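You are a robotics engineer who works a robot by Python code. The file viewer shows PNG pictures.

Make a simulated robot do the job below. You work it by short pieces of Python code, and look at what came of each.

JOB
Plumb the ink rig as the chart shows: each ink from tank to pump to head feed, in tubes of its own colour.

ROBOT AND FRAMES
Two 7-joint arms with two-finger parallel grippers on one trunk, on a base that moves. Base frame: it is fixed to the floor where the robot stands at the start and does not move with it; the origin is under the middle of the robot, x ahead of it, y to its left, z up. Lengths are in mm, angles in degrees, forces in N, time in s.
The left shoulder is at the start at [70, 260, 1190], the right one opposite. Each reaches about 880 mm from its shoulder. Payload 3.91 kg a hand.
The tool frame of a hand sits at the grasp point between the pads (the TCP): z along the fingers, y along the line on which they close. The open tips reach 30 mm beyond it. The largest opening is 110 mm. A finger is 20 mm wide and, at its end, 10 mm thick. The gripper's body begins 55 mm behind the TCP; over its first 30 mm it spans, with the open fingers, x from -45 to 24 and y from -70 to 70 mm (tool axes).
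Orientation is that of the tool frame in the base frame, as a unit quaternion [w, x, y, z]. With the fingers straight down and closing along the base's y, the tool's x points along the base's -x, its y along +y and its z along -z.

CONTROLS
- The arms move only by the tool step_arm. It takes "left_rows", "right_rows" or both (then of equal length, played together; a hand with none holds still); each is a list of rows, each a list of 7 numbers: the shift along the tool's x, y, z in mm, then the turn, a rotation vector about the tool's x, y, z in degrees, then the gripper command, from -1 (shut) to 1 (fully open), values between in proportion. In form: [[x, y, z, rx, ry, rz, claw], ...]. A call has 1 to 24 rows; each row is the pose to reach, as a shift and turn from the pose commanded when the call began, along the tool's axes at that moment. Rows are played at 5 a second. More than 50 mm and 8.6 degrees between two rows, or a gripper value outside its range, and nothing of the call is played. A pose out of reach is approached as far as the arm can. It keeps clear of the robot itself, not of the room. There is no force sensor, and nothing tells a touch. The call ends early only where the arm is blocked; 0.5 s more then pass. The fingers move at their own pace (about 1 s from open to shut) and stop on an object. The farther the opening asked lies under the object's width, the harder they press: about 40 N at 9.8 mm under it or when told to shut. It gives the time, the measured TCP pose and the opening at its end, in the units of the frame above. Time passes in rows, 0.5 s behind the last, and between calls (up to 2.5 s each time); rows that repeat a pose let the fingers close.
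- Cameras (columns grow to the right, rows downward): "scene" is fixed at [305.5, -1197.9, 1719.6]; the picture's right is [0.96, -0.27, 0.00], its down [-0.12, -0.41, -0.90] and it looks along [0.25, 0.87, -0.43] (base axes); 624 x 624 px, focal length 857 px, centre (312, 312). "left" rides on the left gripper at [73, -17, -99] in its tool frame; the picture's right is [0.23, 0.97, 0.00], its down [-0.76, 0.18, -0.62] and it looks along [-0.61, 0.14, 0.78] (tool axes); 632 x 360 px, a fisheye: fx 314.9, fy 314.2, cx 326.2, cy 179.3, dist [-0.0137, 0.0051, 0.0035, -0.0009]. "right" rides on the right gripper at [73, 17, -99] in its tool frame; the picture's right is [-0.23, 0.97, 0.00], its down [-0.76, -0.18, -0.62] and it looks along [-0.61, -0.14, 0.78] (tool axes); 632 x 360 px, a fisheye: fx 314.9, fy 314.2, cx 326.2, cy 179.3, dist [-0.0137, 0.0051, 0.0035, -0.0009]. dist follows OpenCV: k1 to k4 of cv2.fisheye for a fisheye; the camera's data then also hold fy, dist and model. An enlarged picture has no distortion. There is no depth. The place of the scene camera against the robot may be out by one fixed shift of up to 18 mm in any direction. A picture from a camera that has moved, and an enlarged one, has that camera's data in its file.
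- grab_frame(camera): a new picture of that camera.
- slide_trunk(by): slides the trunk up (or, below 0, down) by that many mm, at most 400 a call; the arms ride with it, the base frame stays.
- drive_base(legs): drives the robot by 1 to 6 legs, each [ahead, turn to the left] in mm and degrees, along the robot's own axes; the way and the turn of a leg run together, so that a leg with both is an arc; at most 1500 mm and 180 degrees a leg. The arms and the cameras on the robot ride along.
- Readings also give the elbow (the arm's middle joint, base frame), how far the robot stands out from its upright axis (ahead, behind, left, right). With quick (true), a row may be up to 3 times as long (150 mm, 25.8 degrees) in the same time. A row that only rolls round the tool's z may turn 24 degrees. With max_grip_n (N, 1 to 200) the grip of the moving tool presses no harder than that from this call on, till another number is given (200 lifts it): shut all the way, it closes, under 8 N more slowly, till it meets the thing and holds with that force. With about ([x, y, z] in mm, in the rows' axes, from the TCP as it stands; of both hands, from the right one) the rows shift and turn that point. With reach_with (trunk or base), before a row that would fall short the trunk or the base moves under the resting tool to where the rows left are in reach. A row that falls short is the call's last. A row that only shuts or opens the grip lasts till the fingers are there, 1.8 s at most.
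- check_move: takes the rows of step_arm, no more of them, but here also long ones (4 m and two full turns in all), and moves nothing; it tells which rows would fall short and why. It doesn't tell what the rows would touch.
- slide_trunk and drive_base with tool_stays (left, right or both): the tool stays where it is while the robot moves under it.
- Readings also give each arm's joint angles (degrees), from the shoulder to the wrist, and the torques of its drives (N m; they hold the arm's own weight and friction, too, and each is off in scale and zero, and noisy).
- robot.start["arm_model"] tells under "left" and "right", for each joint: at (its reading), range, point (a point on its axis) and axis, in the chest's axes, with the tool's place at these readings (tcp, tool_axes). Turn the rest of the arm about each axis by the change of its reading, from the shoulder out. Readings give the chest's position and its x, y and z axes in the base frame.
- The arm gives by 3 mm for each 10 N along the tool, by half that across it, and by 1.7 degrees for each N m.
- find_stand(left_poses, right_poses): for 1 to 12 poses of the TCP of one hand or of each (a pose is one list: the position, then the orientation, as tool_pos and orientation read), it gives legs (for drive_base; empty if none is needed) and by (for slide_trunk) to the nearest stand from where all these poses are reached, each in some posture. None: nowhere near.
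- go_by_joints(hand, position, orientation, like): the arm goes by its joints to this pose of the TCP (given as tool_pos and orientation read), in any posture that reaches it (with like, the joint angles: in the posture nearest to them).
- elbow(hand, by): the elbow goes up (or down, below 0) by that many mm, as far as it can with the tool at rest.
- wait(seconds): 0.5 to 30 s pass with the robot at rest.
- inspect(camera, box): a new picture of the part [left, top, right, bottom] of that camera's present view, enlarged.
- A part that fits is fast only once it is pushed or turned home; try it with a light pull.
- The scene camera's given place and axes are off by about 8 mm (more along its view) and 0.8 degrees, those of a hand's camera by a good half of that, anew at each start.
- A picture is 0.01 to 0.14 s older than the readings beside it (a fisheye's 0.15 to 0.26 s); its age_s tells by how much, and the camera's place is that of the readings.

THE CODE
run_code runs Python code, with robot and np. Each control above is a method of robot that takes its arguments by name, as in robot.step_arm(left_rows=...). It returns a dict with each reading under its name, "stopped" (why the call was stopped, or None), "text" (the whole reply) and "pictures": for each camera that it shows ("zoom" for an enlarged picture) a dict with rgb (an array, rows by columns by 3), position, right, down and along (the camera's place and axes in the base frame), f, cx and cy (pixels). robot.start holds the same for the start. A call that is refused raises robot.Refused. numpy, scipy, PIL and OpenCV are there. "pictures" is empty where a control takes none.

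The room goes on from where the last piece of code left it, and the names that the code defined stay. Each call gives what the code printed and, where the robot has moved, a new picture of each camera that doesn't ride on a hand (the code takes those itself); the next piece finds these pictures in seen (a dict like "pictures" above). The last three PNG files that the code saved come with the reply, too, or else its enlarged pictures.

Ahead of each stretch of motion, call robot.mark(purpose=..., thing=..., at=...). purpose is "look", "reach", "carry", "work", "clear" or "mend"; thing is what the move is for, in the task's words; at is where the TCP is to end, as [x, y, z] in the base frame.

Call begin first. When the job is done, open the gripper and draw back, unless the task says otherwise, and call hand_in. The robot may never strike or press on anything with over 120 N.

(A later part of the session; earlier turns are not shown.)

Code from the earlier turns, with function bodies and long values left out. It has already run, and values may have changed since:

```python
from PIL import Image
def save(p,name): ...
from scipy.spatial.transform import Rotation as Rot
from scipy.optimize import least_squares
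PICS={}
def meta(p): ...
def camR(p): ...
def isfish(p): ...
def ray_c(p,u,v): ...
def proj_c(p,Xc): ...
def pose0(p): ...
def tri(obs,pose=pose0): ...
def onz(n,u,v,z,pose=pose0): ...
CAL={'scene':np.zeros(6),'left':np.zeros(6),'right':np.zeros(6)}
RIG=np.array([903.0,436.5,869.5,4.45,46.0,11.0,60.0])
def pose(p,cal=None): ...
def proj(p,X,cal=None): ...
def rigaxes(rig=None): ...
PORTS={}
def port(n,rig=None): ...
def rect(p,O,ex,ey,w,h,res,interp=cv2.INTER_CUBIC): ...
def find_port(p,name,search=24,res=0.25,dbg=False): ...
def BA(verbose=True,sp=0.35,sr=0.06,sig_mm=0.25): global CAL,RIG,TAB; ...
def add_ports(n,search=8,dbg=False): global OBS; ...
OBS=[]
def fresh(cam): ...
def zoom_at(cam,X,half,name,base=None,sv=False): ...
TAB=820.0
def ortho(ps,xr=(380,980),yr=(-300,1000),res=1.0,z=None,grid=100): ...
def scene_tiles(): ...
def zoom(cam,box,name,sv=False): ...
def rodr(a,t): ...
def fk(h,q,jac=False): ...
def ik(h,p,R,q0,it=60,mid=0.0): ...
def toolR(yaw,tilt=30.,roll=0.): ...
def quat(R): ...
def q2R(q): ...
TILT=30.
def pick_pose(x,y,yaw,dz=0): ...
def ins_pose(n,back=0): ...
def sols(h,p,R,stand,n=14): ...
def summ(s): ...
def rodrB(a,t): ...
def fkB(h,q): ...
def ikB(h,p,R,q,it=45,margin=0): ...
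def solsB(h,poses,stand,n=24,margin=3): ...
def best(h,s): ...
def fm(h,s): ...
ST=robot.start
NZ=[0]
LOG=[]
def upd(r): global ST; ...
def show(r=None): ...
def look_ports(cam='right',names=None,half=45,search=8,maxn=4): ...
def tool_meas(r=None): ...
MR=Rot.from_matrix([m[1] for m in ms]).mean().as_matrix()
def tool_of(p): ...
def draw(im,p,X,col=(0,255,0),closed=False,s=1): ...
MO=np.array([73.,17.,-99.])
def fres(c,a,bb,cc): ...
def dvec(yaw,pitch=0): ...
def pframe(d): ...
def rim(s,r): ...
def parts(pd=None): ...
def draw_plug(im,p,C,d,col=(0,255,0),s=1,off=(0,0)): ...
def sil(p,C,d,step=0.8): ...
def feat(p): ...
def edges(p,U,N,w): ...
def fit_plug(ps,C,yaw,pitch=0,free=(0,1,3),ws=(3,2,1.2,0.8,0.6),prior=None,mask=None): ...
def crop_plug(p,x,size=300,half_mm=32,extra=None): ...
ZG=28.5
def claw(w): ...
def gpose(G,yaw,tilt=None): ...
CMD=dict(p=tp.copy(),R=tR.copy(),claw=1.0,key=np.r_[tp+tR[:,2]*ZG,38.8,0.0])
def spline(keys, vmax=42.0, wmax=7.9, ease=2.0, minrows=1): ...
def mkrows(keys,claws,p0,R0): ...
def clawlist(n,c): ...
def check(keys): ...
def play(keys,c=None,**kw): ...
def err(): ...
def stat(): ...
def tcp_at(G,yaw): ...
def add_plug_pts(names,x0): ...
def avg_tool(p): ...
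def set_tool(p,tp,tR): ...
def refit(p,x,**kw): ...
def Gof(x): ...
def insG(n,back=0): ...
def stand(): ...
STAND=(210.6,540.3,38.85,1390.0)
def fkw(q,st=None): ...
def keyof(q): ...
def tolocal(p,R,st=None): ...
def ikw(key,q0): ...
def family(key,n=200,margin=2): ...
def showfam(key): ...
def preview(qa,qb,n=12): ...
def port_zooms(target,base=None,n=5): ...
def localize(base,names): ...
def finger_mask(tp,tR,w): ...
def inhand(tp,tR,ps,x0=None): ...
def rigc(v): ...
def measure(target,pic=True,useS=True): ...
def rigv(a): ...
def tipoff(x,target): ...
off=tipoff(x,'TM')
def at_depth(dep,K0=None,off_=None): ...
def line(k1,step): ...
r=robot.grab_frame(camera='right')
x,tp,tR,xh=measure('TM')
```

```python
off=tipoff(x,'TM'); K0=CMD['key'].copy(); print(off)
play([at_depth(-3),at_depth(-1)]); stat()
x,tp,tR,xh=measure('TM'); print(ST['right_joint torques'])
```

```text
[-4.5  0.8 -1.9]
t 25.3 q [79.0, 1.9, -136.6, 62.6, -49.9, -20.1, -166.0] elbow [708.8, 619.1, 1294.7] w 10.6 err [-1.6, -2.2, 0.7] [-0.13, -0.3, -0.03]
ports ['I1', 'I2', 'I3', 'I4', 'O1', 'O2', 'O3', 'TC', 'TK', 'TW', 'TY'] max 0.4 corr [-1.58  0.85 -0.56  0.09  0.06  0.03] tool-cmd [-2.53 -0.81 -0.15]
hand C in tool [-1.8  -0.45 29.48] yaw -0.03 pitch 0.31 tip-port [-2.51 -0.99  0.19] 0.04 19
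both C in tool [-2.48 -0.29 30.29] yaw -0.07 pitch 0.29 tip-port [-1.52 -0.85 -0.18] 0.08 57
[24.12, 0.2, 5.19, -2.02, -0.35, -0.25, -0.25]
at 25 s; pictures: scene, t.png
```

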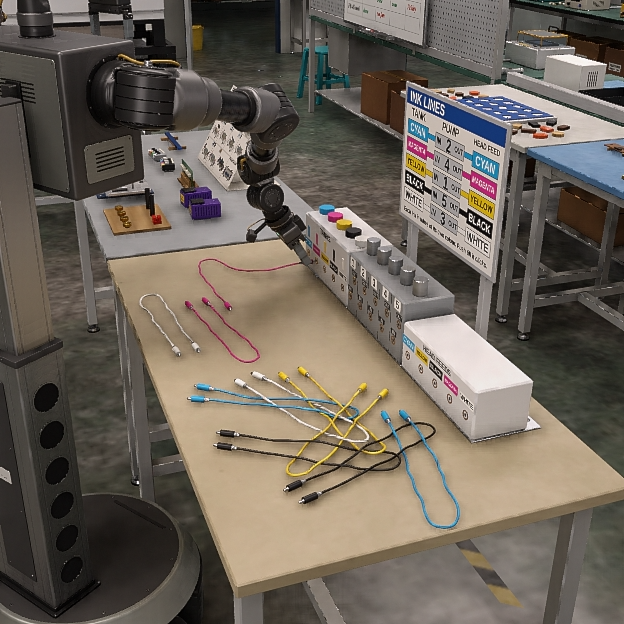

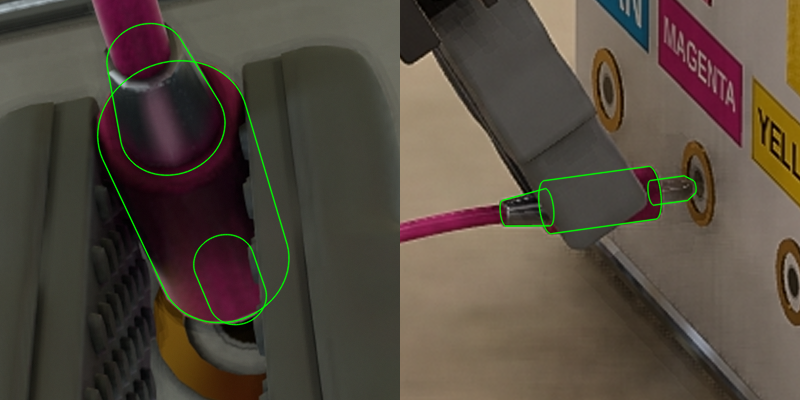

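```python
off=tipoff(x,'TM'); K0=CMD['key'].copy(); off[1]*=0.7
play([at_depth(2),at_depth(6),at_depth(10)]); stat()
x,tp,tR,xh=measure('TM'); print(ST['right_joint torques'])
```

```text
t 26.3 q [78.8, 2.0, -136.9, 60.6, -49.0, -18.1, -167.8] elbow [712.4, 617.9, 1289.1] w 10.6 err [-6.4, -2.7, -1.1] [-0.41, 0.52, 0.02]
ports ['I1', 'I2', 'O1', 'TC', 'TK', 'TW', 'TY'] max 0.6 corr [-2.68  0.89  0.11  0.13 -0.03 -0.08] tool-cmd [-8.7  -1.06 -0.02]
hand C in tool [-1.85 -0.22 29.34] yaw -0.09 pitch -0.2 tip-port [2.55 0.04 0.27] 0.04 20
both C in tool [-3.94 -0.01 30.42] yaw 0.05 pitch -4.24 tip-port [ 4.83  0.3  -1.22] 0.13 52
[28.34, 3.33, 3.31, -6.36, -0.56, -1.69, -0.29]
at 26 s; pictures: scene, t.png
```

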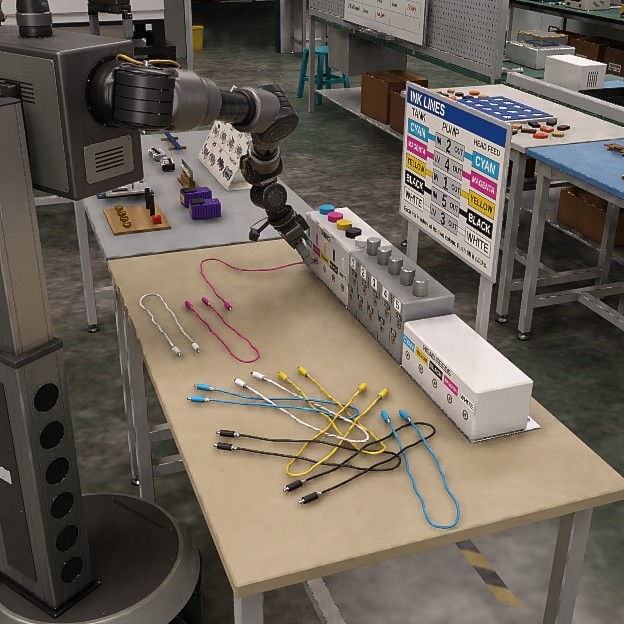

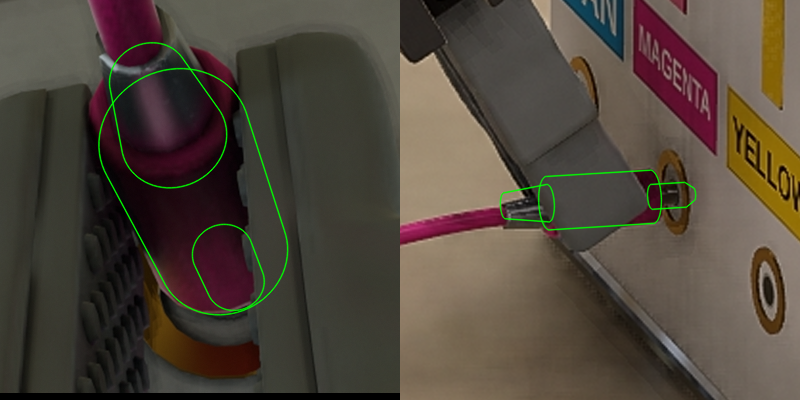

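```python
def jacw(q):
    x,y,hd,z=STAND; B=rodr(np.array([0,0,1.]),np.radians(hd)); p,R,Ps,J=fk('right',np.array(q,float),True); G=p+R[:,2]*ZG
    A=J[3:].T; return B@np.cross(A,G-Ps).T/1000.,B@J[3:]
def force(t1,t0,q=None):
    Jv,Jw=jacw(q if q is not None else ST['right_joint angles']); w=1/np.array([1.2,1.2,0.5,0.5,0.12,0.12,0.1]); d=np.array(t1)-np.array(t0)
    F=np.linalg.lstsq(Jv.T*w[:,None],d*w,rcond=None)[0]; return rigc(F),d-Jv.T@F
for l in LOG[-5:]: print(l['time_s'],l['right_joint torques'],l['chest position'],l['robot x, y, heading'])
with np.printoptions(precision=2): print(force(LOG[-1]['right_joint torques'],LOG[-2]['right_joint torques']))
p=PICS['side']; uv=proj(p,port('TM')).astype(int); Image.fromarray(np.asarray(p['rgb'])[uv[1]-50:uv[1]+50,uv[0]-90:uv[0]+40].astype(np.uint8)).resize((910,700),Image.BICUBIC).save('t.png')
```

```text
22.6 [23.75, -0.86, 5.44, -1.45, -0.32, -0.25, -0.23] [210.6, 540.2, 1388.4] [210.4, 540.6, 38.9]
23.9 [22.66, -1.08, 5.06, -2.33, -0.2, -0.17, -0.29] [210.6, 540.2, 1388.4] [210.4, 540.6, 38.9]
24.5 [24.04, -0.32, 4.93, -2.49, -0.33, -0.28, -0.24] [210.6, 540.2, 1388.4] [210.4, 540.6, 38.9]
25.3 [24.12, 0.2, 5.19, -2.02, -0.35, -0.25, -0.25] [210.7, 540.2, 1388.4] [210.4, 540.6, 38.9]
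26.3 [28.34, 3.33, 3.31, -6.36, -0.56, -1.69, -0.29] [211.2, 540.0, 1387.8] [210.3, 540.6, 38.9]
(array([ 9.45,  0.79, -2.17]), array([ 1.14, -0.46, -0.11, -0.84,  0.01,  0.13, -0.04]))
at 26 s; pictures: t.png
```

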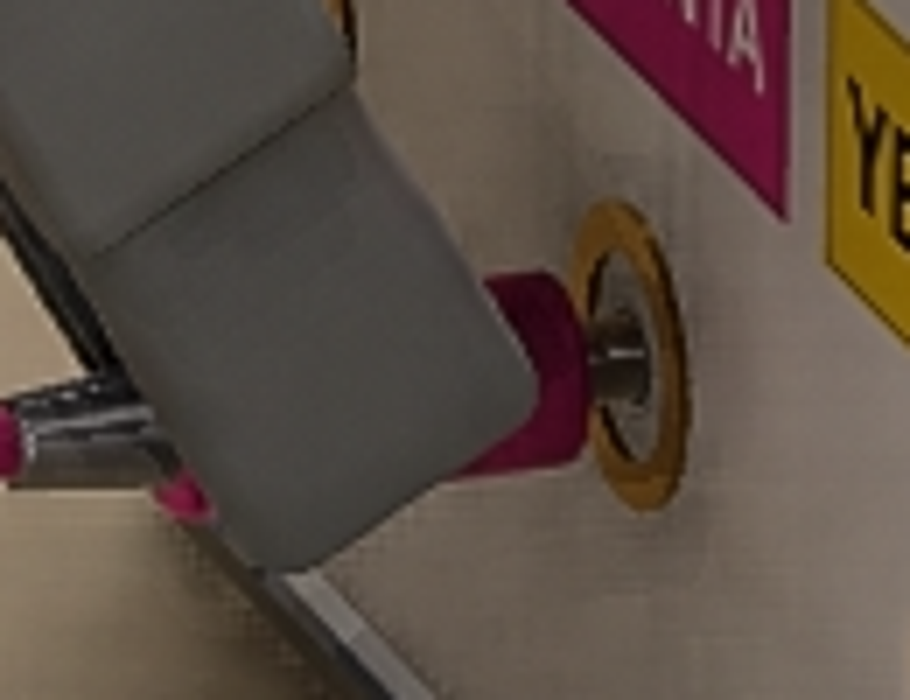

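```python
T0=LOG[-2]['right_joint torques']; CIN=np.array([-2.4,-0.25,30.15])
def depth(target,pic=True):
    base,names=port_zooms(target,n=3); tp,tR,dx,ks,mx=localize(base,names)
    p=zoom_at('right',tp+tR@[-1,0,29],42,'hand',base); set_tool(p,tp,tR); zs=zoom_at('scene',tp+tR@[-1,0,29],52,'side')
    d0=tR@np.array([-np.cos(np.radians(TILT)),0,np.sin(np.radians(TILT))]); x=np.r_[tp+tR@CIN,np.degrees(np.arctan2(d0[1],d0[0])),np.degrees(np.arcsin(d0[2]))]
    xh,e1,k1=inhand(tp,tR,[p])
    with np.printoptions(precision=2): print('tip-port',tipoff(x,target),'pitch %.2f'%x[4],'| hand fit',(xh[:3]-tp)@tR,'%.1f'%(xh[4]-x[4]),'| F',force(ST['right_joint torques'],T0)[0],'ports',len(ks),round(mx,1))
    if pic:
        uv=proj(zs,port(target)).astype(int); uv=np.clip(uv,[100,60],[580,560])
        Image.fromarray(np.hstack([crop_plug(p,x,400,17),np.array(Image.fromarray(np.asarray(zs['rgb'])[uv[1]-50:uv[1]+50,uv[0]-100:uv[0]+35].astype(np.uint8)).resize((540,400),Image.BICUBIC))])).save('t.png')
    return tipoff(x,target)
depth('TM',False)
robot.mark(purpose='work',thing='magenta tube into magenta tank',at=tcp_at(insG('TM'),RIG[3]))
play([at_depth(12),at_depth(14)]); stat(); depth('TM')
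```

```text
tip-port [ 3.42  0.02 -0.26] pitch -0.48 | hand fit [-1.85 -0.22 29.34] 0.2 | F [ 9.45  0.79 -2.17] ports 3 0.6
t 27.2 q [78.8, 2.0, -136.9, 59.4, -48.6, -17.1, -168.5] elbow [712.4, 617.9, 1289.1] w 10.6 err [-5.2, -1.6, -0.7] [-0.31, 0.77, 0.05]
tip-port [ 8.42  0.11 -0.21] pitch -0.78 | hand fit [-1.11 -0.05 27.09] 2.6 | F [ 9.97  2.72 -1.51] ports 3 0.7
at 27 s; pictures: scene, t.png
```

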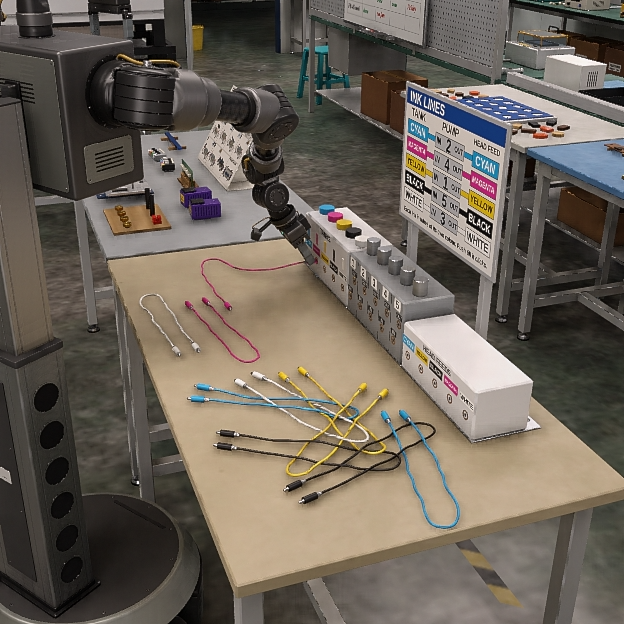

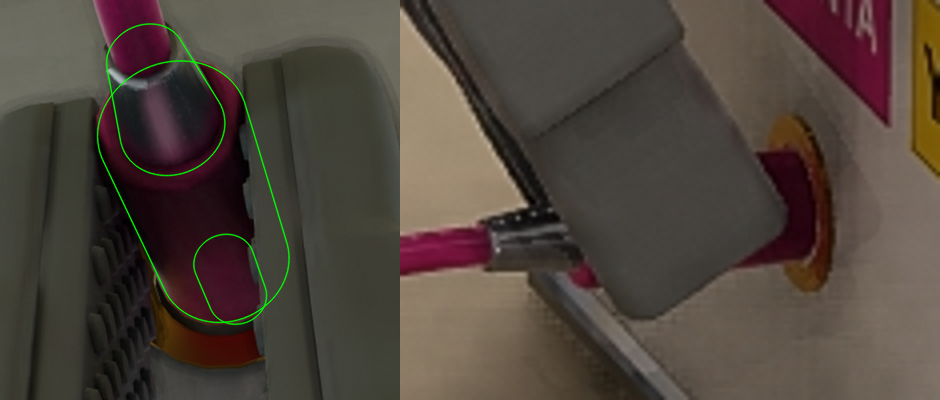

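```python
play([at_depth(16),at_depth(18)]); stat(); depth('TM')
```

```text
t 27.9 q [78.7, 2.0, -137.0, 58.8, -48.4, -16.4, -169.1] elbow [709.4, 618.2, 1289.4] w 10.6 err [-9.9, -1.9, 0.2] [-0.32, 1.0, 0.05]
tip-port [ 9.94  0.11 -0.24] pitch -1.08 | hand fit [-1.92 -0.49 29.32] 2.3 | F [14.78  3.91 -1.53] ports 3 0.2
at 28 s; pictures: scene, t.png
```

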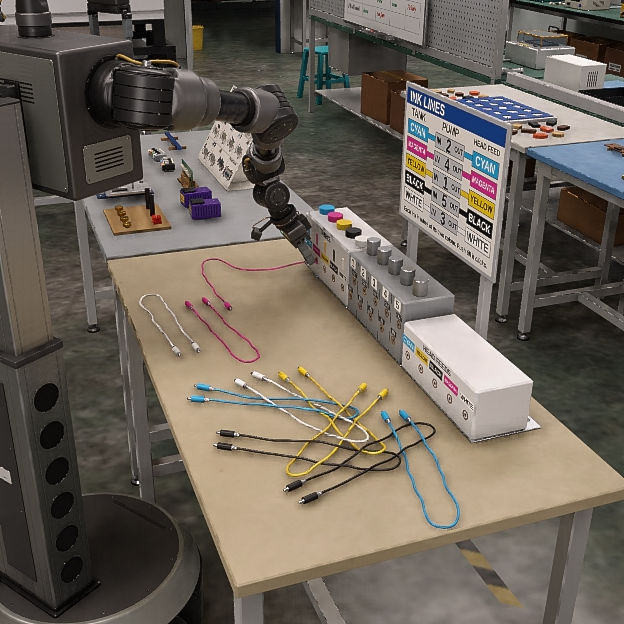

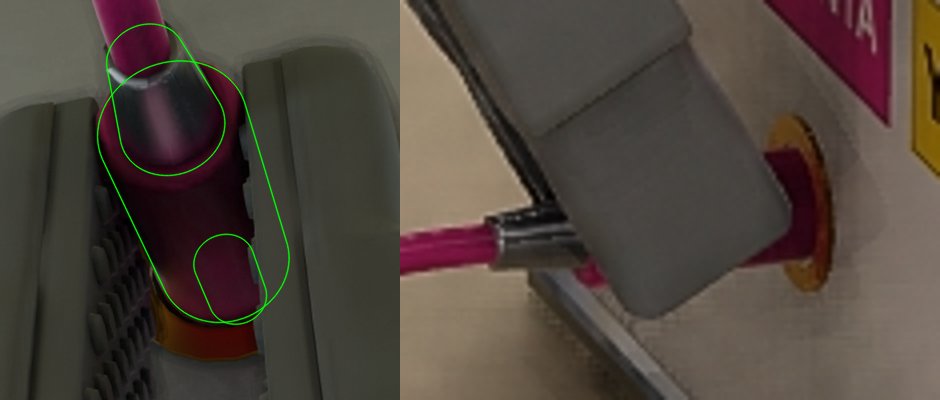

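```python
play([at_depth(21)]); stat(); depth('TM',False)
play([at_depth(14),at_depth(9),at_depth(6.5)]); stat(); depth('TM')
```

```text
time_s: 28.4
left_tool_pos: [412.4, 1161.9, 1391.3]
left_orientation: [0.002, -0.332, 0.943, 0.0]
left_width: 109.9
left_joint angles: [139.1, 28.6, -133.8, 80.1, -84.1, 43.4, 126.9]
left_joint torques: [18.24, -5.11, 4.53, -3.63, 0.05, -0.11, -0.07]
left_elbow: [190.2, 1064.9, 1630.3]
right_tool_pos: [836.0, 790.6, 890.5]
right_orientation: [0.248, -0.043, 0.968, 0.008]
right_width: 10.6
right_joint angles: [78.5, 1.9, -137.0, 58.1, -48.2, -15.8, -169.5]
right_joint torques: [32.89, 5.07, 2.55, -10.34, 0.17, -3.45, -0.24]
right_elbow: [708.7, 615.7, 1289.9]
right joints allow a turn about the tool's z of: [360.0, -10.0]
trunk travel left (down, up): [-899.0, 41.0]
robot x, y, heading: [210.3, 540.5, 38.9]
stands out: [673.0, 284.0, 508.0, 331.0]
chest position: [207.6, 539.1, 1388.4]
chest axes: [[0.7794, 0.6266, 0.0028], [-0.6266, 0.7794, -0.0012], [-0.0029, -0.0008, 1.0]]
Traceback (most recent call last):
  File "code41", line 1, in <module>
    play([at_depth(21)]); stat(); depth('TM',False)
    ~~~~^^^^^^^^^^^^^^^^
  File "code24", line 42, in play
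    if r.get('stopped') or np.linalg.norm(tp-p)>12: print(r['text']); raise RuntimeError('arm did not follow')
                                                                      ^^^^^^^^^^^^^^^^^^^^^^^^^^^^^^^^^^^^^^^^
RuntimeError: arm did not follow
at 28 s; pictures: scene
```

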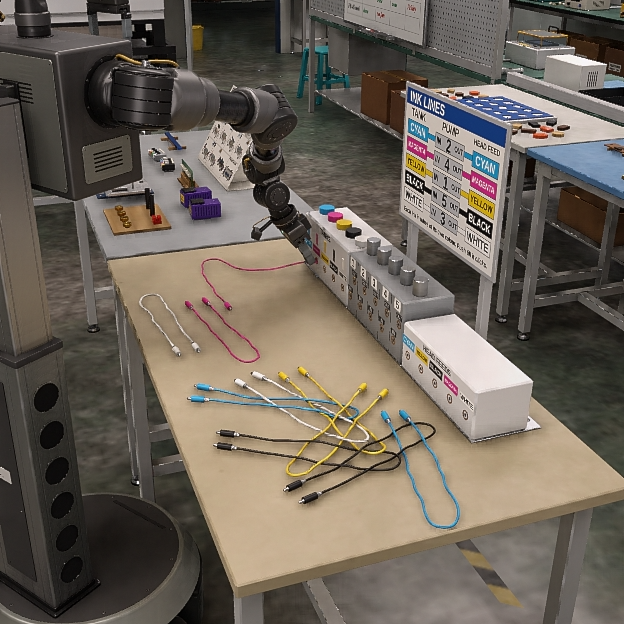

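```python
def play(keys,c=None,tol=12,**kw):
    cl=clawlist(len(keys),c); keys=np.array(keys,float); n=len(keys)
    m=int(np.ceil(max(n/24,(np.abs(np.diff(np.r_[CMD['key'][3],keys[:,3]])).sum())/176))); 
    for part in np.array_split(np.arange(n),max(m,1)):
        r=upd(robot.step_arm(right_rows=mkrows(keys[part],[cl[i] for i in part],CMD['p'],CMD['R']),**kw))
        k=keys[part[-1]]; p,R=gpose(k[:3],k[3],k[4]); CMD.update(p=p,R=R,claw=cl[part[-1]],key=k.copy())
        tp,tR=tool_meas(); LOG[-1]['cmd']=(p.copy(),R.copy())
        if r.get('stopped') or np.linalg.norm(tp-p)>tol or Rot.from_matrix(tR@R.T).magnitude()>0.06: print(r['text']); raise RuntimeError('arm did not follow')
    return r
stat(); depth('TM',False)
play([at_depth(14),at_depth(9),at_depth(6.5)]); stat(); depth('TM')
```

```text
t 28.4 q [78.5, 1.9, -137.0, 58.1, -48.2, -15.8, -169.5] elbow [708.7, 615.7, 1289.9] w 10.6 err [-12.8, -2.0, 0.2] [-0.44, 1.24, 0.02]
tip-port [10.06  0.17 -0.35] pitch -1.30 | hand fit [-1.22 -0.07 27.74] 1.7 | F [18.9   4.55 -3.69] ports 3 0.5
t 29.2 q [78.7, 1.8, -137.0, 59.8, -48.9, -18.1, -167.9] elbow [706.6, 616.8, 1294.0] w 10.6 err [1.1, -0.9, -0.3] [-0.19, 0.05, -0.28]
tip-port [10.1   0.12 -0.14] pitch -0.11 | hand fit [-1.2  -0.06 27.67] 1.5 | F [-0.51  2.72  0.11] ports 3 0.5
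at 29 s; pictures: scene, t.png
```

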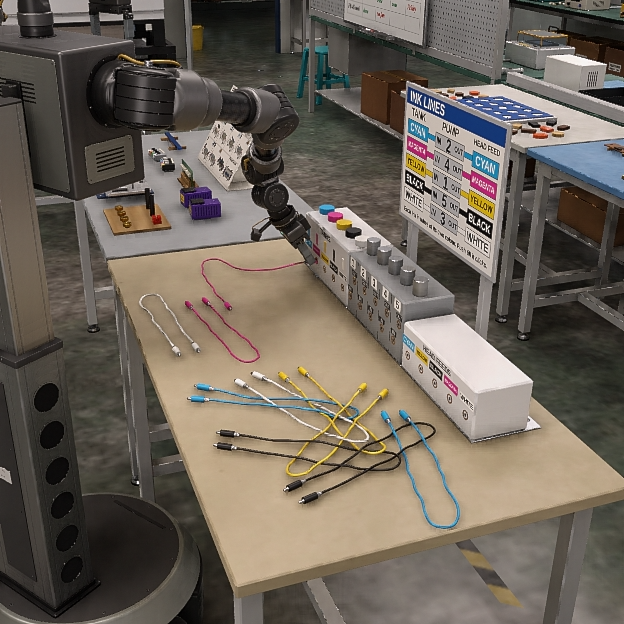

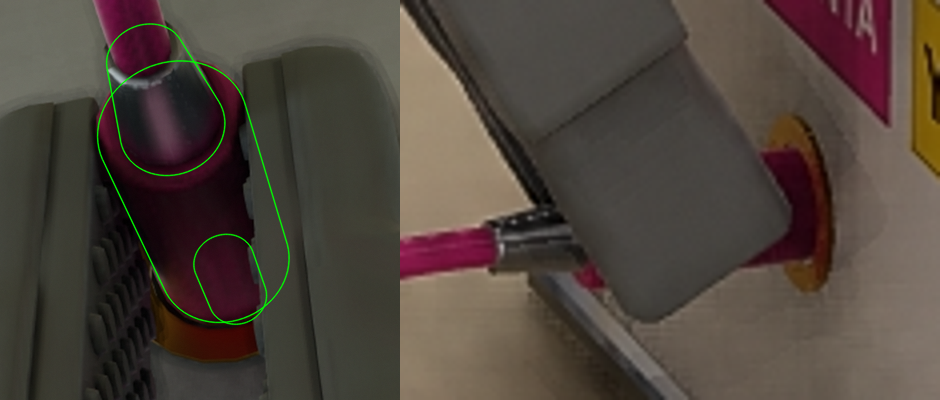

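```python
play([at_depth(2.5)]); stat(); depth('TM')
```

```text
t 29.8 q [78.9, 1.9, -137.1, 60.8, -49.0, -19.3, -167.1] elbow [709.6, 615.6, 1292.4] w 10.6 err [7.0, -0.0, -1.2] [0.05, -0.52, -0.22]
tip-port [10.04  0.11 -0.07] pitch 0.59 | hand fit [-1.23 -0.07 27.64] 1.5 | F [-6.92  0.71 -1.26] ports 3 0.6
at 30 s; pictures: scene, t.png
```

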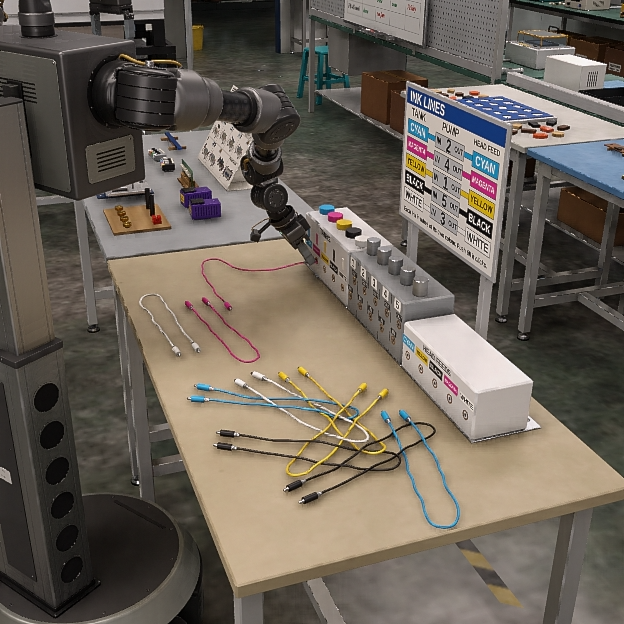

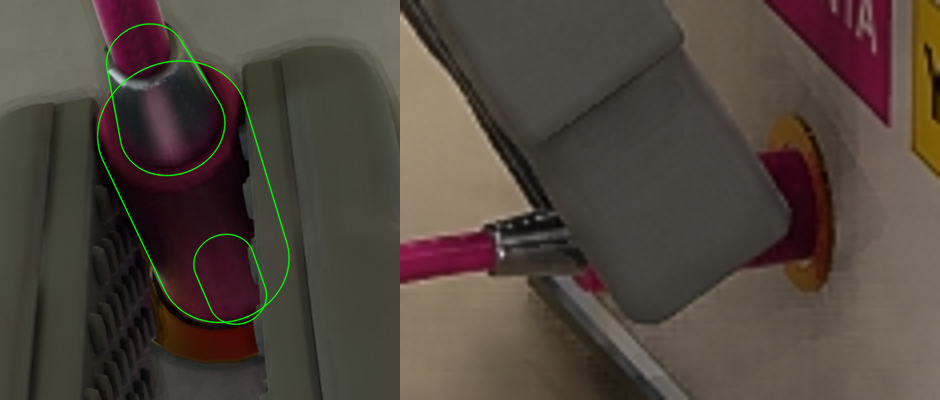

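```python
def locate(x0,y0,yaw0,name='zs',ws=(5,4,3,2,1.2,.8)):
    p=zoom_at('scene',[x0,y0,TAB+6],52,name); x,e,k=fit_plug([p],[x0,y0,TAB+6],yaw0,ws=ws); print('plug',x,round(e,2),k); return x,p
x,p=locate(608,657,-81)
Image.fromarray(np.hstack([ortho([fresh('scene')]+scene_tiles(),yr=(350,1000)),crop_plug(p,x,600,60)])).save('t.png')
for bk in [30,-8]: print(bk); s=showfam(np.r_[insG('I4',bk),RIG[3],30])
```

```text
plug [608.  660.1 826.4 -80.8   0. ] 0.1 97
30
   [  79   64 -145  107  -10  -47  148] [ 772  232 1330]
   [  73   67 -135  107  -13  -47  144] [ 761  214 1320]
   [  68   69 -128  107  -15  -47  141] [ 754  202 1312]
   [  56   71 -111  106  -18  -48  137] [ 739  183 1298]
   [ 47  72 -99 106 -20 -48 134] [ 728  172 1287]
   [ 37  72 -86 106 -21 -49 131] [ 717  163 1276]
   [ 27  72 -74 106 -23 -49 128] [ 706  155 1266]
   [ 20  71 -65 106 -25 -50 126] [ 697  149 1257]
   [ 11  70 -52 106 -27 -50 123] [ 683  142 1242]
   [  0  66 -36 106 -30 -52 117] [ 660  134 1220]
   [ -3  64 -30 106 -31 -52 115] [ 650  132 1209]
   [-11  57 -15 106 -35 -54 107] [ 617  131 1175]
   [-14  50  -4 105 -38 -56  99] [ 587  139 1146]
   [-15  37  10 105 -43 -61  84] [ 538  169 1095]
   [-14  28  20 105 -44 -64  72] [ 507  204 1064]
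-8
   [  81   62 -145  100  -12  -40  149] [ 778  244 1334]
   [  75   66 -134  100  -15  -41  145] [ 767  223 1322]
   [  66   69 -120  100  -19  -42  140] [ 754  204 1308]
   [  60   70 -112  100  -20  -42  138] [ 747  195 1300]
   [ 49  71 -97 100 -23 -43 134] [ 734  182 1286]
   [ 42  71 -88 100 -24 -43 131] [ 726  175 1277]
   [ 32  71 -75 100 -26 -44 128] [ 715  167 1265]
   [ 23  70 -62 100 -28 -45 125] [ 703  159 1251]
   [ 14  68 -49  99 -31 -46 120] [ 688  153 1234]
   [  7  65 -38  99 -33 -47 117] [ 674  149 1218]
   [  1  62 -28  99 -35 -49 112] [ 657  146 1199]
   [ -5  56 -15  99 -38 -51 105] [ 632  148 1171]
   [ -8  49  -4  99 -41 -54  96] [ 604  158 1139]
   [ -9  39   9  98 -44 -58  84] [ 568  182 1099]
   [ -8  29  20  98 -44 -63  69] [ 535  222 1062]
at 30 s; pictures: t.png
```

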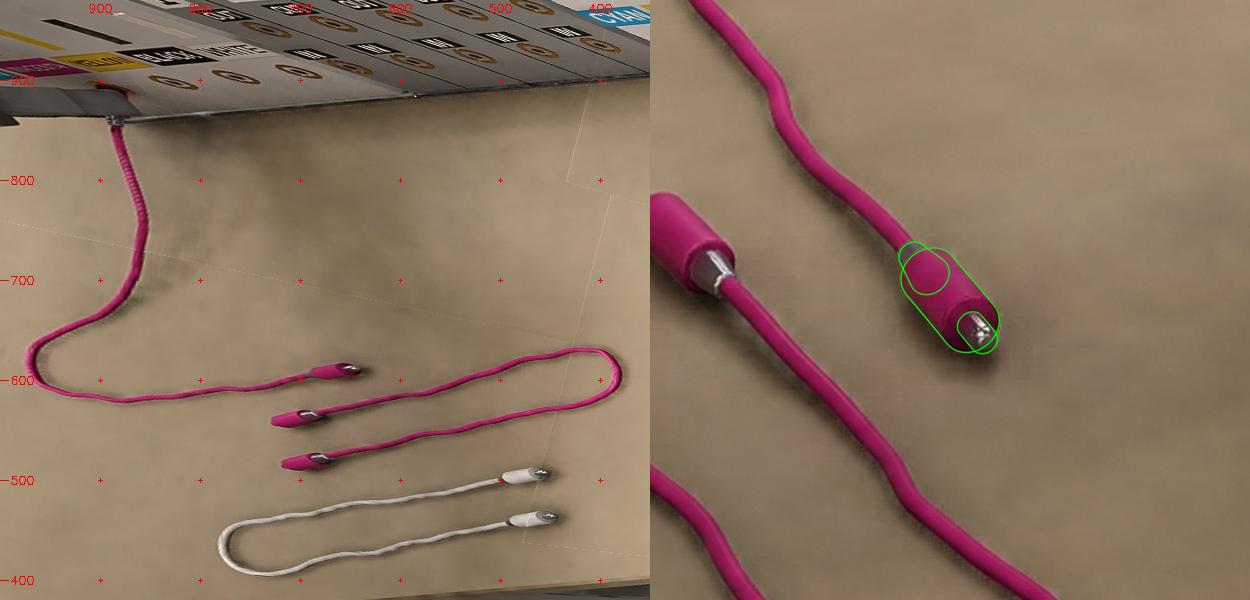

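```python
WOPEN=27
def hoverkey(x,yaw,h=30): return np.r_[Gof(x)-dvec(x[3])*h*0.27+[0,0,h],yaw,30]
def near(yaw,ref): return ref+(yaw-ref+180)%360-180
def plan_leave(x,yaw,mids=(),h=30):
    k0=CMD['key'].copy(); k0[:3]+=rigv([2,0,0]); H=hoverkey(x,yaw,h)
    k1=k0.copy(); k1[:3]+=rigv([-22,0,42])
    k2=H.copy(); k2[:3]+=[0,0,45]; k2[3]+=np.clip((k1[3]-H[3])*0.08,-8,8)
    return spline([k0,k1,*mids,k2,H],vmax=40)
def release(thing):
    k=CMD['key'].copy(); k[:3]+=rigv([2,0,0])
    robot.mark(purpose='clear',thing=thing,at=tcp_at(k[:3]+rigv([-22,0,42]),k[3]))
    play([CMD['key']],claw(WOPEN))
def go_hover(x,keys,thing):
    robot.mark(purpose='reach',thing=thing,at=tcp_at(Gof(x),x[3])); play(keys,claw(WOPEN)); stat()
def see_plug(x,free=(0,1,3),ws=(4,3,2,1.2,.8,.6),pic=True):
    base,names=port_zooms('I3',n=3); tp,tR,dx,ks,mx=localize(base,names)
    p=zoom_at('right',x[:3],48,'hand',base); set_tool(p,tp,tR)
    xx,e,k=fit_plug([p],x[:3],x[3],x[4],free=free,ws=ws)
    xf,ef,kf=fit_plug([p],xx[:3],xx[3],xx[4],free=(0,1,2,3,4),ws=(1,.7,.5))
    with np.printoptions(precision=2): print('plug',xx,round(e,2),k,'| free',xf,round(ef,2),'| in tool',(xx[:3]-tp)@tR,'tool-cmd',tp-CMD['p'],'ports',len(ks),round(mx,1),dx[:3])
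    if pic: Image.fromarray(np.hstack([np.asarray(base['rgb']).astype(np.uint8),crop_plug(p,xx,360,28)])).save('t.png')
    return xx,tp,tR
def descend(x,tp,tR,low=0.4):
    yaw=near(x[3],CMD['key'][3]); G=Gof(x)-((tp+tR[:,2]*ZG)-CMD['key'][:3])-[0,0,low]; k1=np.r_[G,yaw,30]; k0=CMD['key']
    ks=[k0+(k1-k0)*np.array([a,a,b,a,a]) for a,b in [(0.5,0.3),(0.9,0.7),(1,1)]]
    if abs(k1[3]-k0[3])>15: ks=list(spline([k0,ks[1],k1],vmax=15))
    play(ks); stat()
keys=plan_leave(x,near(x[3],CMD['key'][3]),[[720,730,925,-35,30]]); print(len(keys),check(keys))
release('magenta tube in magenta tank'); print(ST['right_width'])
go_hover(x,keys,'magenta tube, second plug')
x,tp,tR=see_plug(x)
zoom_at('scene',port('TM')-[30,0,0],52,'side',sv=True)
```

```text
15 every row is in reach
26.7
t 34.1 q [75.6, -8.4, -134.4, 74.8, -73.0, 9.9, -64.3] elbow [659.2, 661.5, 1278.0] w 26.7 err [1.6, 0.4, -0.7] [-0.25, -0.08, -0.02]
plug [608.21 658.85 826.4  -80.61   0.  ] 0.07 95 | free [608.14 660.8  827.81 -80.95  -1.95] 0.02 | in tool [ 5.42 -1.77 60.42] tool-cmd [ 1.53  0.86 -0.03] ports 3 0.9 [0.22 0.64 0.1 ]
at 34 s; pictures: scene, t.png, side.png
```

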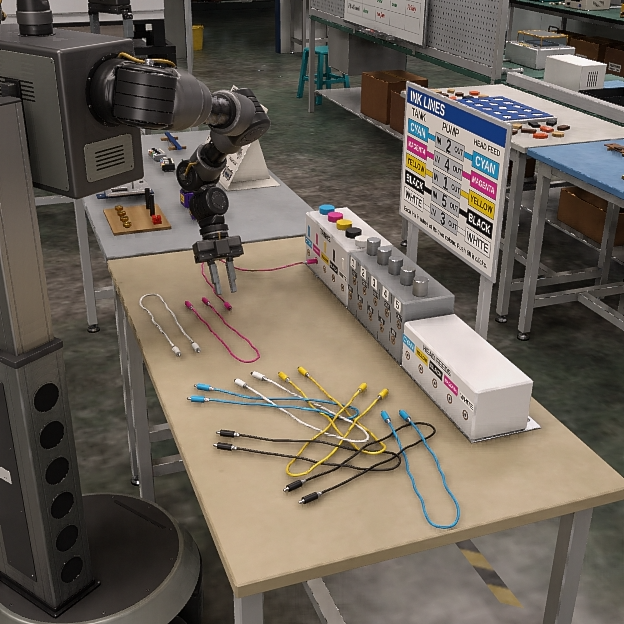

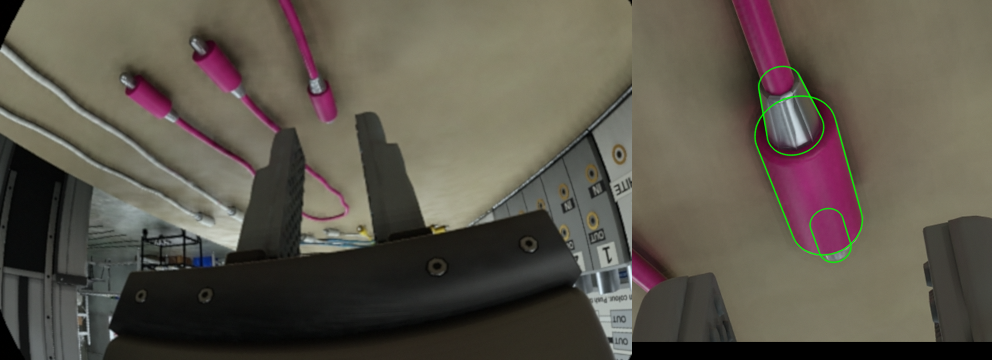

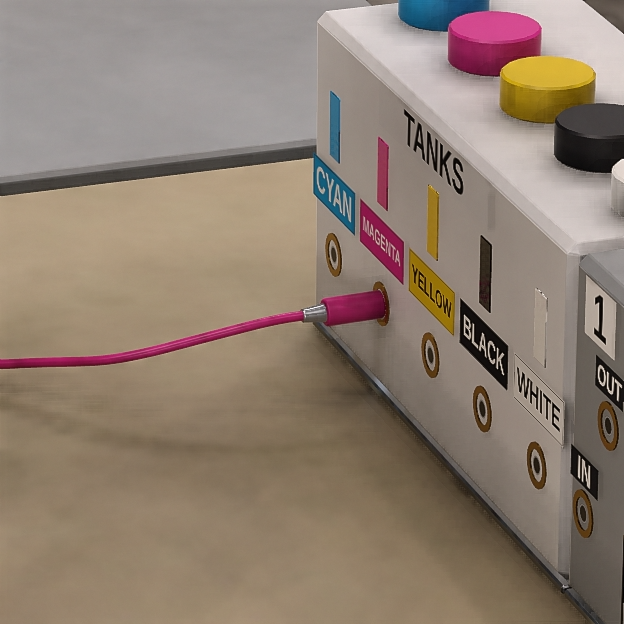

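```python
def grasp(x,tp,tR,low=0.4):
    descend(x,tp,tR,low); xx,tp,tR=see_plug(x,ws=(2.5,1.8,1.2,.8,.6),pic=False); c=(xx[:3]-tp)@tR; e=xx[:3]-dvec(xx[3])*1.5-(tp+tR[:,2]*ZG)
    ax=e@dvec(xx[3]); print('axial %.1f lateral %.1f height %.1f'%(ax,c[1],e[2]))
    if abs(ax)>2.8 or abs(c[1])>3 or e[2]<-1.3:
        print('NOT closed'); see_plug(xx); return False,xx
    play([CMD['key']],-1.0); print('width',ST['right_width'])
    return 9.5<ST['right_width']<12.5,xx
ok,x=grasp(x,tp,tR)
k0=CMD['key']; Y=RIG[3]-360
keys=spline([k0,[*(k0[:3]+[3,-5,50]),k0[3]-8,30],[635,625,945,-170,30],[675,540,945,-270,30],[*(insG('I4',95)+[0,12,25]),Y+14,30],[*insG('I4',50),Y,30],[*insG('I4',24),Y,30]],vmax=32); print(len(keys),check(keys))
p=zoom_at('right',x[:3],42,'hand',sv=True)
```

```text
t 35.4 q [71.9, -8.7, -136.6, 71.0, -71.0, 8.5, -65.9] elbow [649.4, 658.7, 1254.1] w 26.6 err [0.1, 0.9, -0.4] [-0.18, 0.0, -0.24]
plug [607.91 658.97 826.4  -80.71   0.  ] 0.09 96 | free [607.82 661.15 827.62 -81.    -1.46] 0.03 | in tool [-1.83  0.63 29.71] tool-cmd [0.57 1.62 0.16] ports 4 0.4 [0.11 0.32 0.37]
axial 0.7 lateral 0.6 height -0.1
width 10.7
39 right hand would fall short: row 16, 17, 18, 19, 20, 21, 22, 23, 24 (row 16: joint 3, 5 at its end (1 is at the shoulder); short by 7.0 mm and 95.0 degrees; another posture of the arm reaches the last pose; with reach_with the robot looks for a place from which the rows are in reach)
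at 36 s; pictures: scene, hand.png
```

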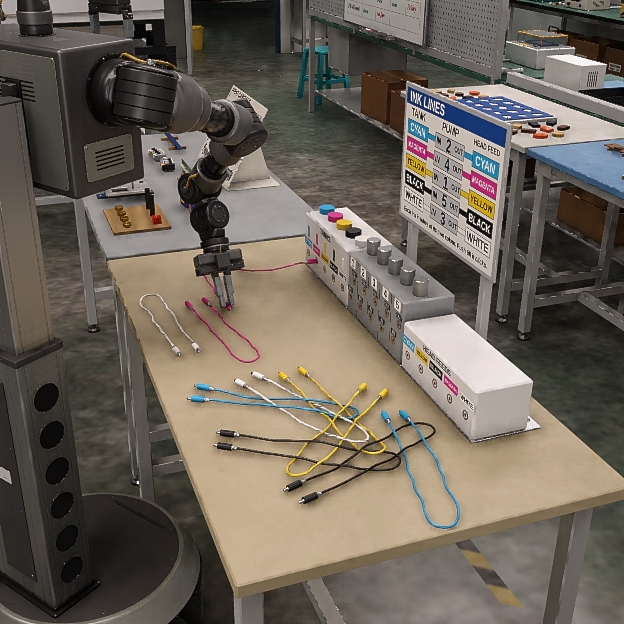

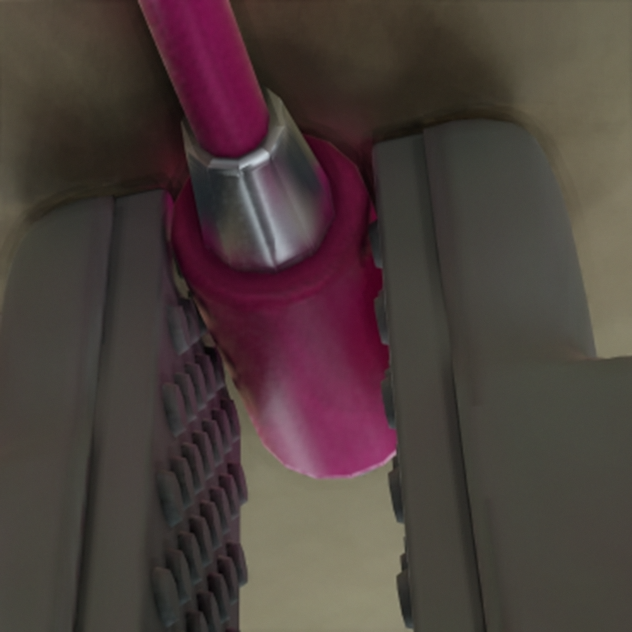

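```python
def mkrows(keys,claws,p0,R0):
    rows=[]; prev=np.zeros(3)
    for k,c in zip(keys,claws):
        p,R=gpose(k[:3],k[3],k[4]); v=Rot.from_matrix(R0.T@R).as_rotvec(degrees=True); n=np.linalg.norm(v)
        if n>1e-6: v=min([v,v*(1-360/n),v*(1+360/n)],key=lambda u:np.linalg.norm(u-prev))
        prev=v; rows.append([*map(float,R0.T@(p-p0)),*map(float,v),float(c)])
    return rows
print(check(keys))
def sim(keys,q=None,every=3):
    q=np.array(ST['right_joint angles'] if q is None else q,float)
    for i,k in enumerate(keys):
        q,ok=ikw(k,q)
        if every and (i%every==0 or not ok or i==len(keys)-1): print(i,k[:4],np.round(q).astype(int),ok)
    return q
sim(keys)
```

```text
every row is in reach
0 [606.7 658.8 834.1 -81.6] [  73   -8 -136   73  -71    8  -64] True
3 [612.9 649.9 896.1 -99.2] [  79    1 -127   83  -75   13  -50] True
6 [ 620.   642.2  924.  -122.5] [  80   12 -120   87  -75   17  -35] True
9 [ 627.1  634.9  939.4 -145.8] [  79   22 -113   91  -72   18  -18] True
12 [ 634.7  625.5  945.  -169. ] [  76   34 -107   97  -67   16    0] True
15 [ 642.2  612.2  945.  -192.3] [  72   45 -101  104  -60   10   18] True
18 [ 649.6  595.4  945.  -215.6] [ 66  55 -98 113 -51   2  35] True
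21 [ 658.3  574.6  945.  -238.9] [ 60  64 -96 120 -41 -10  51] True
24 [ 670.1  549.4  945.  -262.2] [ 54  70 -95 127 -31 -23  65] True
27 [ 689.5  511.8  941.4 -285.5] [ 47  75 -96 131 -18 -36  75] True
30 [ 724.5  451.6  925.2 -308.8] [ 39  80 -98 129  -2 -43  82] True
33 [ 771.9  399.5  900.7 -332.1] [ 37  80 -99 122   1 -48 100] True
36 [ 831.6  380.9  866.  -354.7] [ 41  73 -95 110 -17 -52 132] True
38 [ 862.9  383.   865.3 -355. ] [ 43  72 -94 105 -21 -48 133] True
at 36 s; pictures: scene
```

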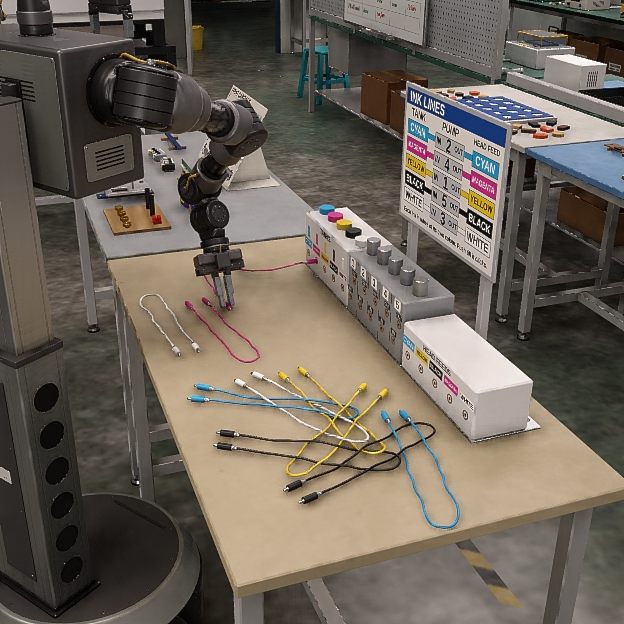

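```python
robot.mark(purpose='carry',thing='magenta tube to pump 4 IN',at=tcp_at(insG('I4'),RIG[3]))
play(keys[:24]); stat(); s1=fresh('scene'); a1=zoom_at('scene',[700,620,900],90,'mid',s1,True)
print(check(keys[24:]))
```

```text
t 41.2 q [57.5, 68.2, -97.8, 124.7, -32.8, -18.8, 60.4] elbow [750.3, 202.7, 1296.5] w 10.7 err [1.4, -0.7, -0.9] [0.19, -0.11, -0.26]
every row is in reach
at 42 s; pictures: scene, mid.png
```

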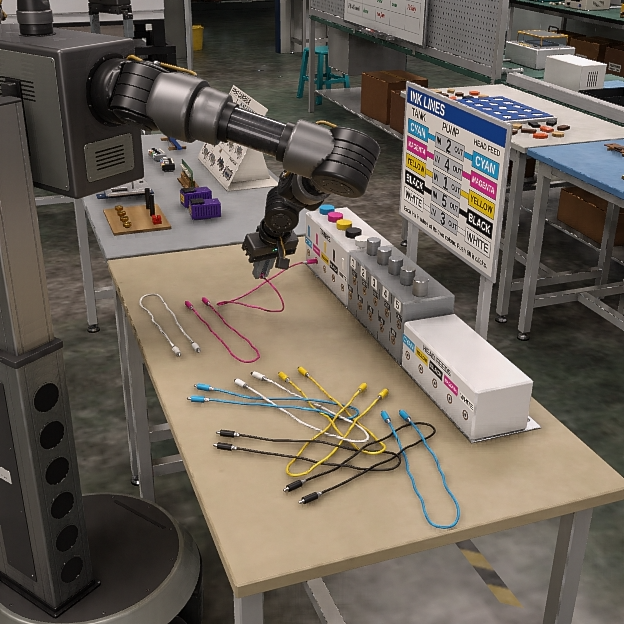

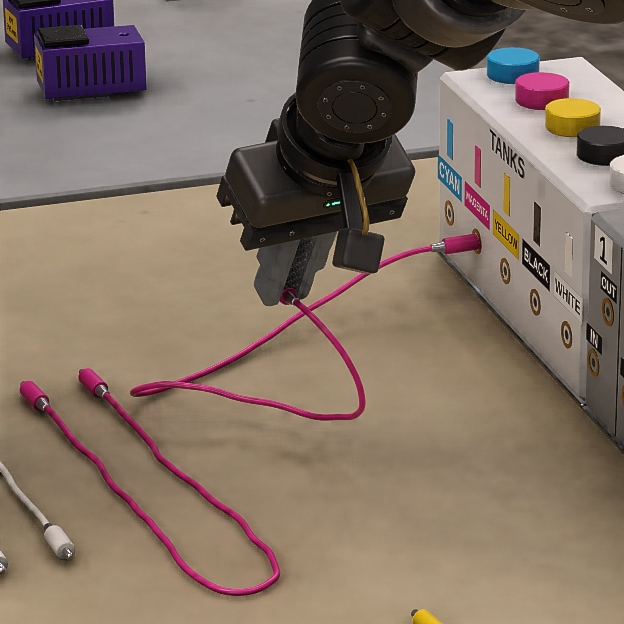

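```python
play(keys[24:]); stat()
x,tp,tR,xh=measure('I4')
s1=fresh('scene'); a1=zoom_at('scene',[780,560,860],80,'mid',s1,True)
```

```text
t 45.0 q [45.0, 72.3, -96.1, 105.5, -20.0, -47.3, 133.1] elbow [725.6, 166.9, 1284.8] w 10.7 err [-0.5, -1.0, -1.0] [0.16, 0.07, 0.14]
ports ['HC', 'I1', 'I2', 'I3', 'I5', 'O1'] max 0.7 corr [-0.68  1.16  0.63  0.06 -0.    0.03] tool-cmd [-0.96  0.43 -0.42]
hand C in tool [-1.36 -0.25 29.35] yaw 0.27 pitch 0.81 tip-port [-14.81   0.54  -0.15] 0.04 24
both C in tool [-1.76 -0.22 29.86] yaw 0.11 pitch 0.7 tip-port [-14.2    0.51  -0.44] 0.06 50
at 45 s; pictures: scene, t.png, mid.png
```

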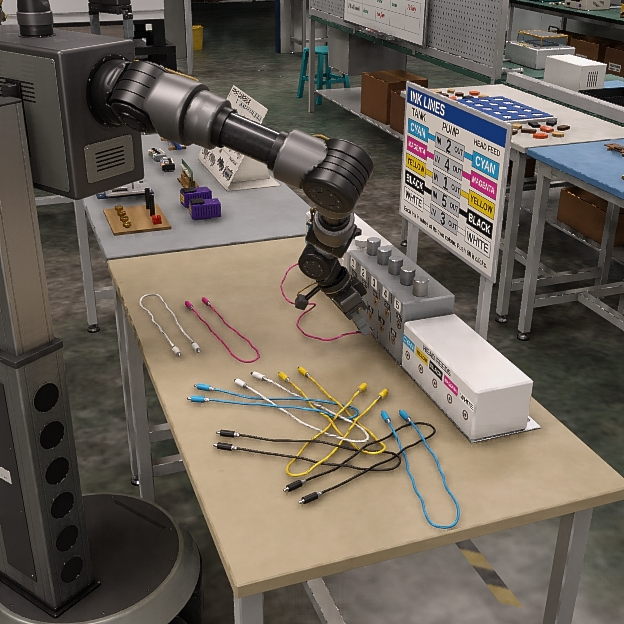

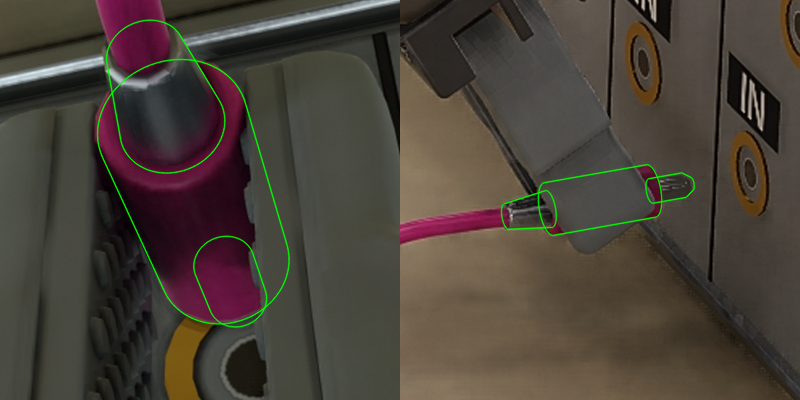

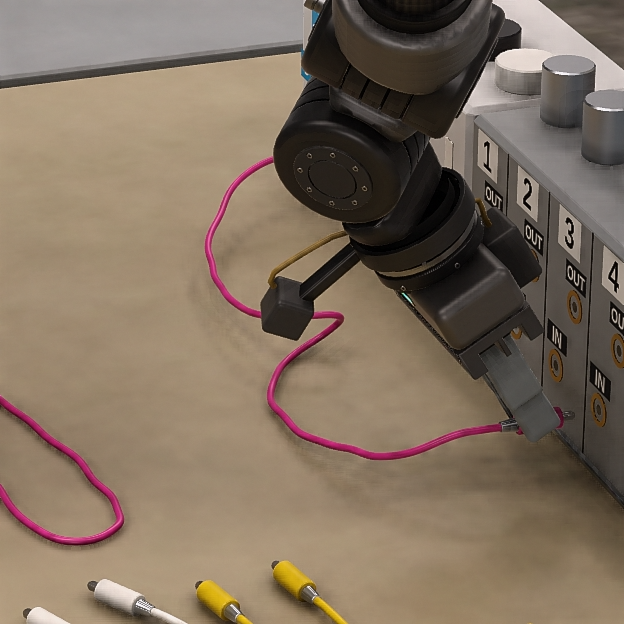

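```python
def insert(target,x,thing,push=20.,useS=True):
    global off,K0,CIN,T0
    off=tipoff(x,target); K0=CMD['key'].copy()
    if off[0]<-4:
        play([at_depth(d) for d in np.linspace(off[0],-2.5,max(2,int(np.ceil((-2.5-off[0])/6)))+1)[1:]])
        x,tp,tR,xh=measure(target,pic=False,useS=useS)
    else: x,tp,tR,xh=measure(target,pic=False,useS=useS)
    off=tipoff(x,target); K0=CMD['key'].copy(); CIN=(x[:3]-tp)@tR; T0=ST['right_joint torques']
    if np.hypot(*off[1:])>2.0 or abs(x[4])>4: print('not aligned, stopped'); measure(target,useS=useS); return False
    robot.mark(purpose='work',thing=thing,at=tcp_at(insG(target),RIG[3]))
    play([at_depth(d) for d in [-0.5,3,7,11,15,push-1.5,push]],tol=18); stat(); d=depth(target)
    if d[0]<9.2: print('NOT home'); return False
    play([at_depth(d) for d in [14,8,4]],tol=18); d2=depth(target)
    return d2[0]>9.2
print(insert('I4',x,'magenta tube into pump 4 IN'))
```

```text
ports ['HC', 'I2', 'I3', 'I5', 'O1'] max 0.4 corr [-1.98  0.98 -0.04  0.04  0.03 -0.02] tool-cmd [-0.87  0.97 -0.34]
hand C in tool [-1.3  -0.32 29.43] yaw 0.28 pitch 0.41 tip-port [-3.    0.5   0.09] 0.06 24
both C in tool [-2.12  0.03 30.09] yaw 0.22 pitch 0.13 tip-port [-1.97  0.83 -0.18] 0.1 50
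t 47.7 q [46.7, 71.3, -94.1, 100.5, -24.4, -42.1, 133.5] elbow [733.5, 176.1, 1284.4] w 10.7 err [-8.5, -0.7, -1.0] [0.08, 1.12, 0.25]
tip-port [10.99  0.27 -0.51] pitch -1.08 | hand fit [-1.44 -0.33 29.37] 2.4 | F [17.87 -0.83 -2.91] ports 3 4.8
tip-port [11.    0.24 -0.08] pitch 0.43 | hand fit [-1.46 -0.34 29.36] 1.8 | F [-8.97 -1.51  4.19] ports 3 3.5
True
at 49 s; pictures: scene, t.png
```

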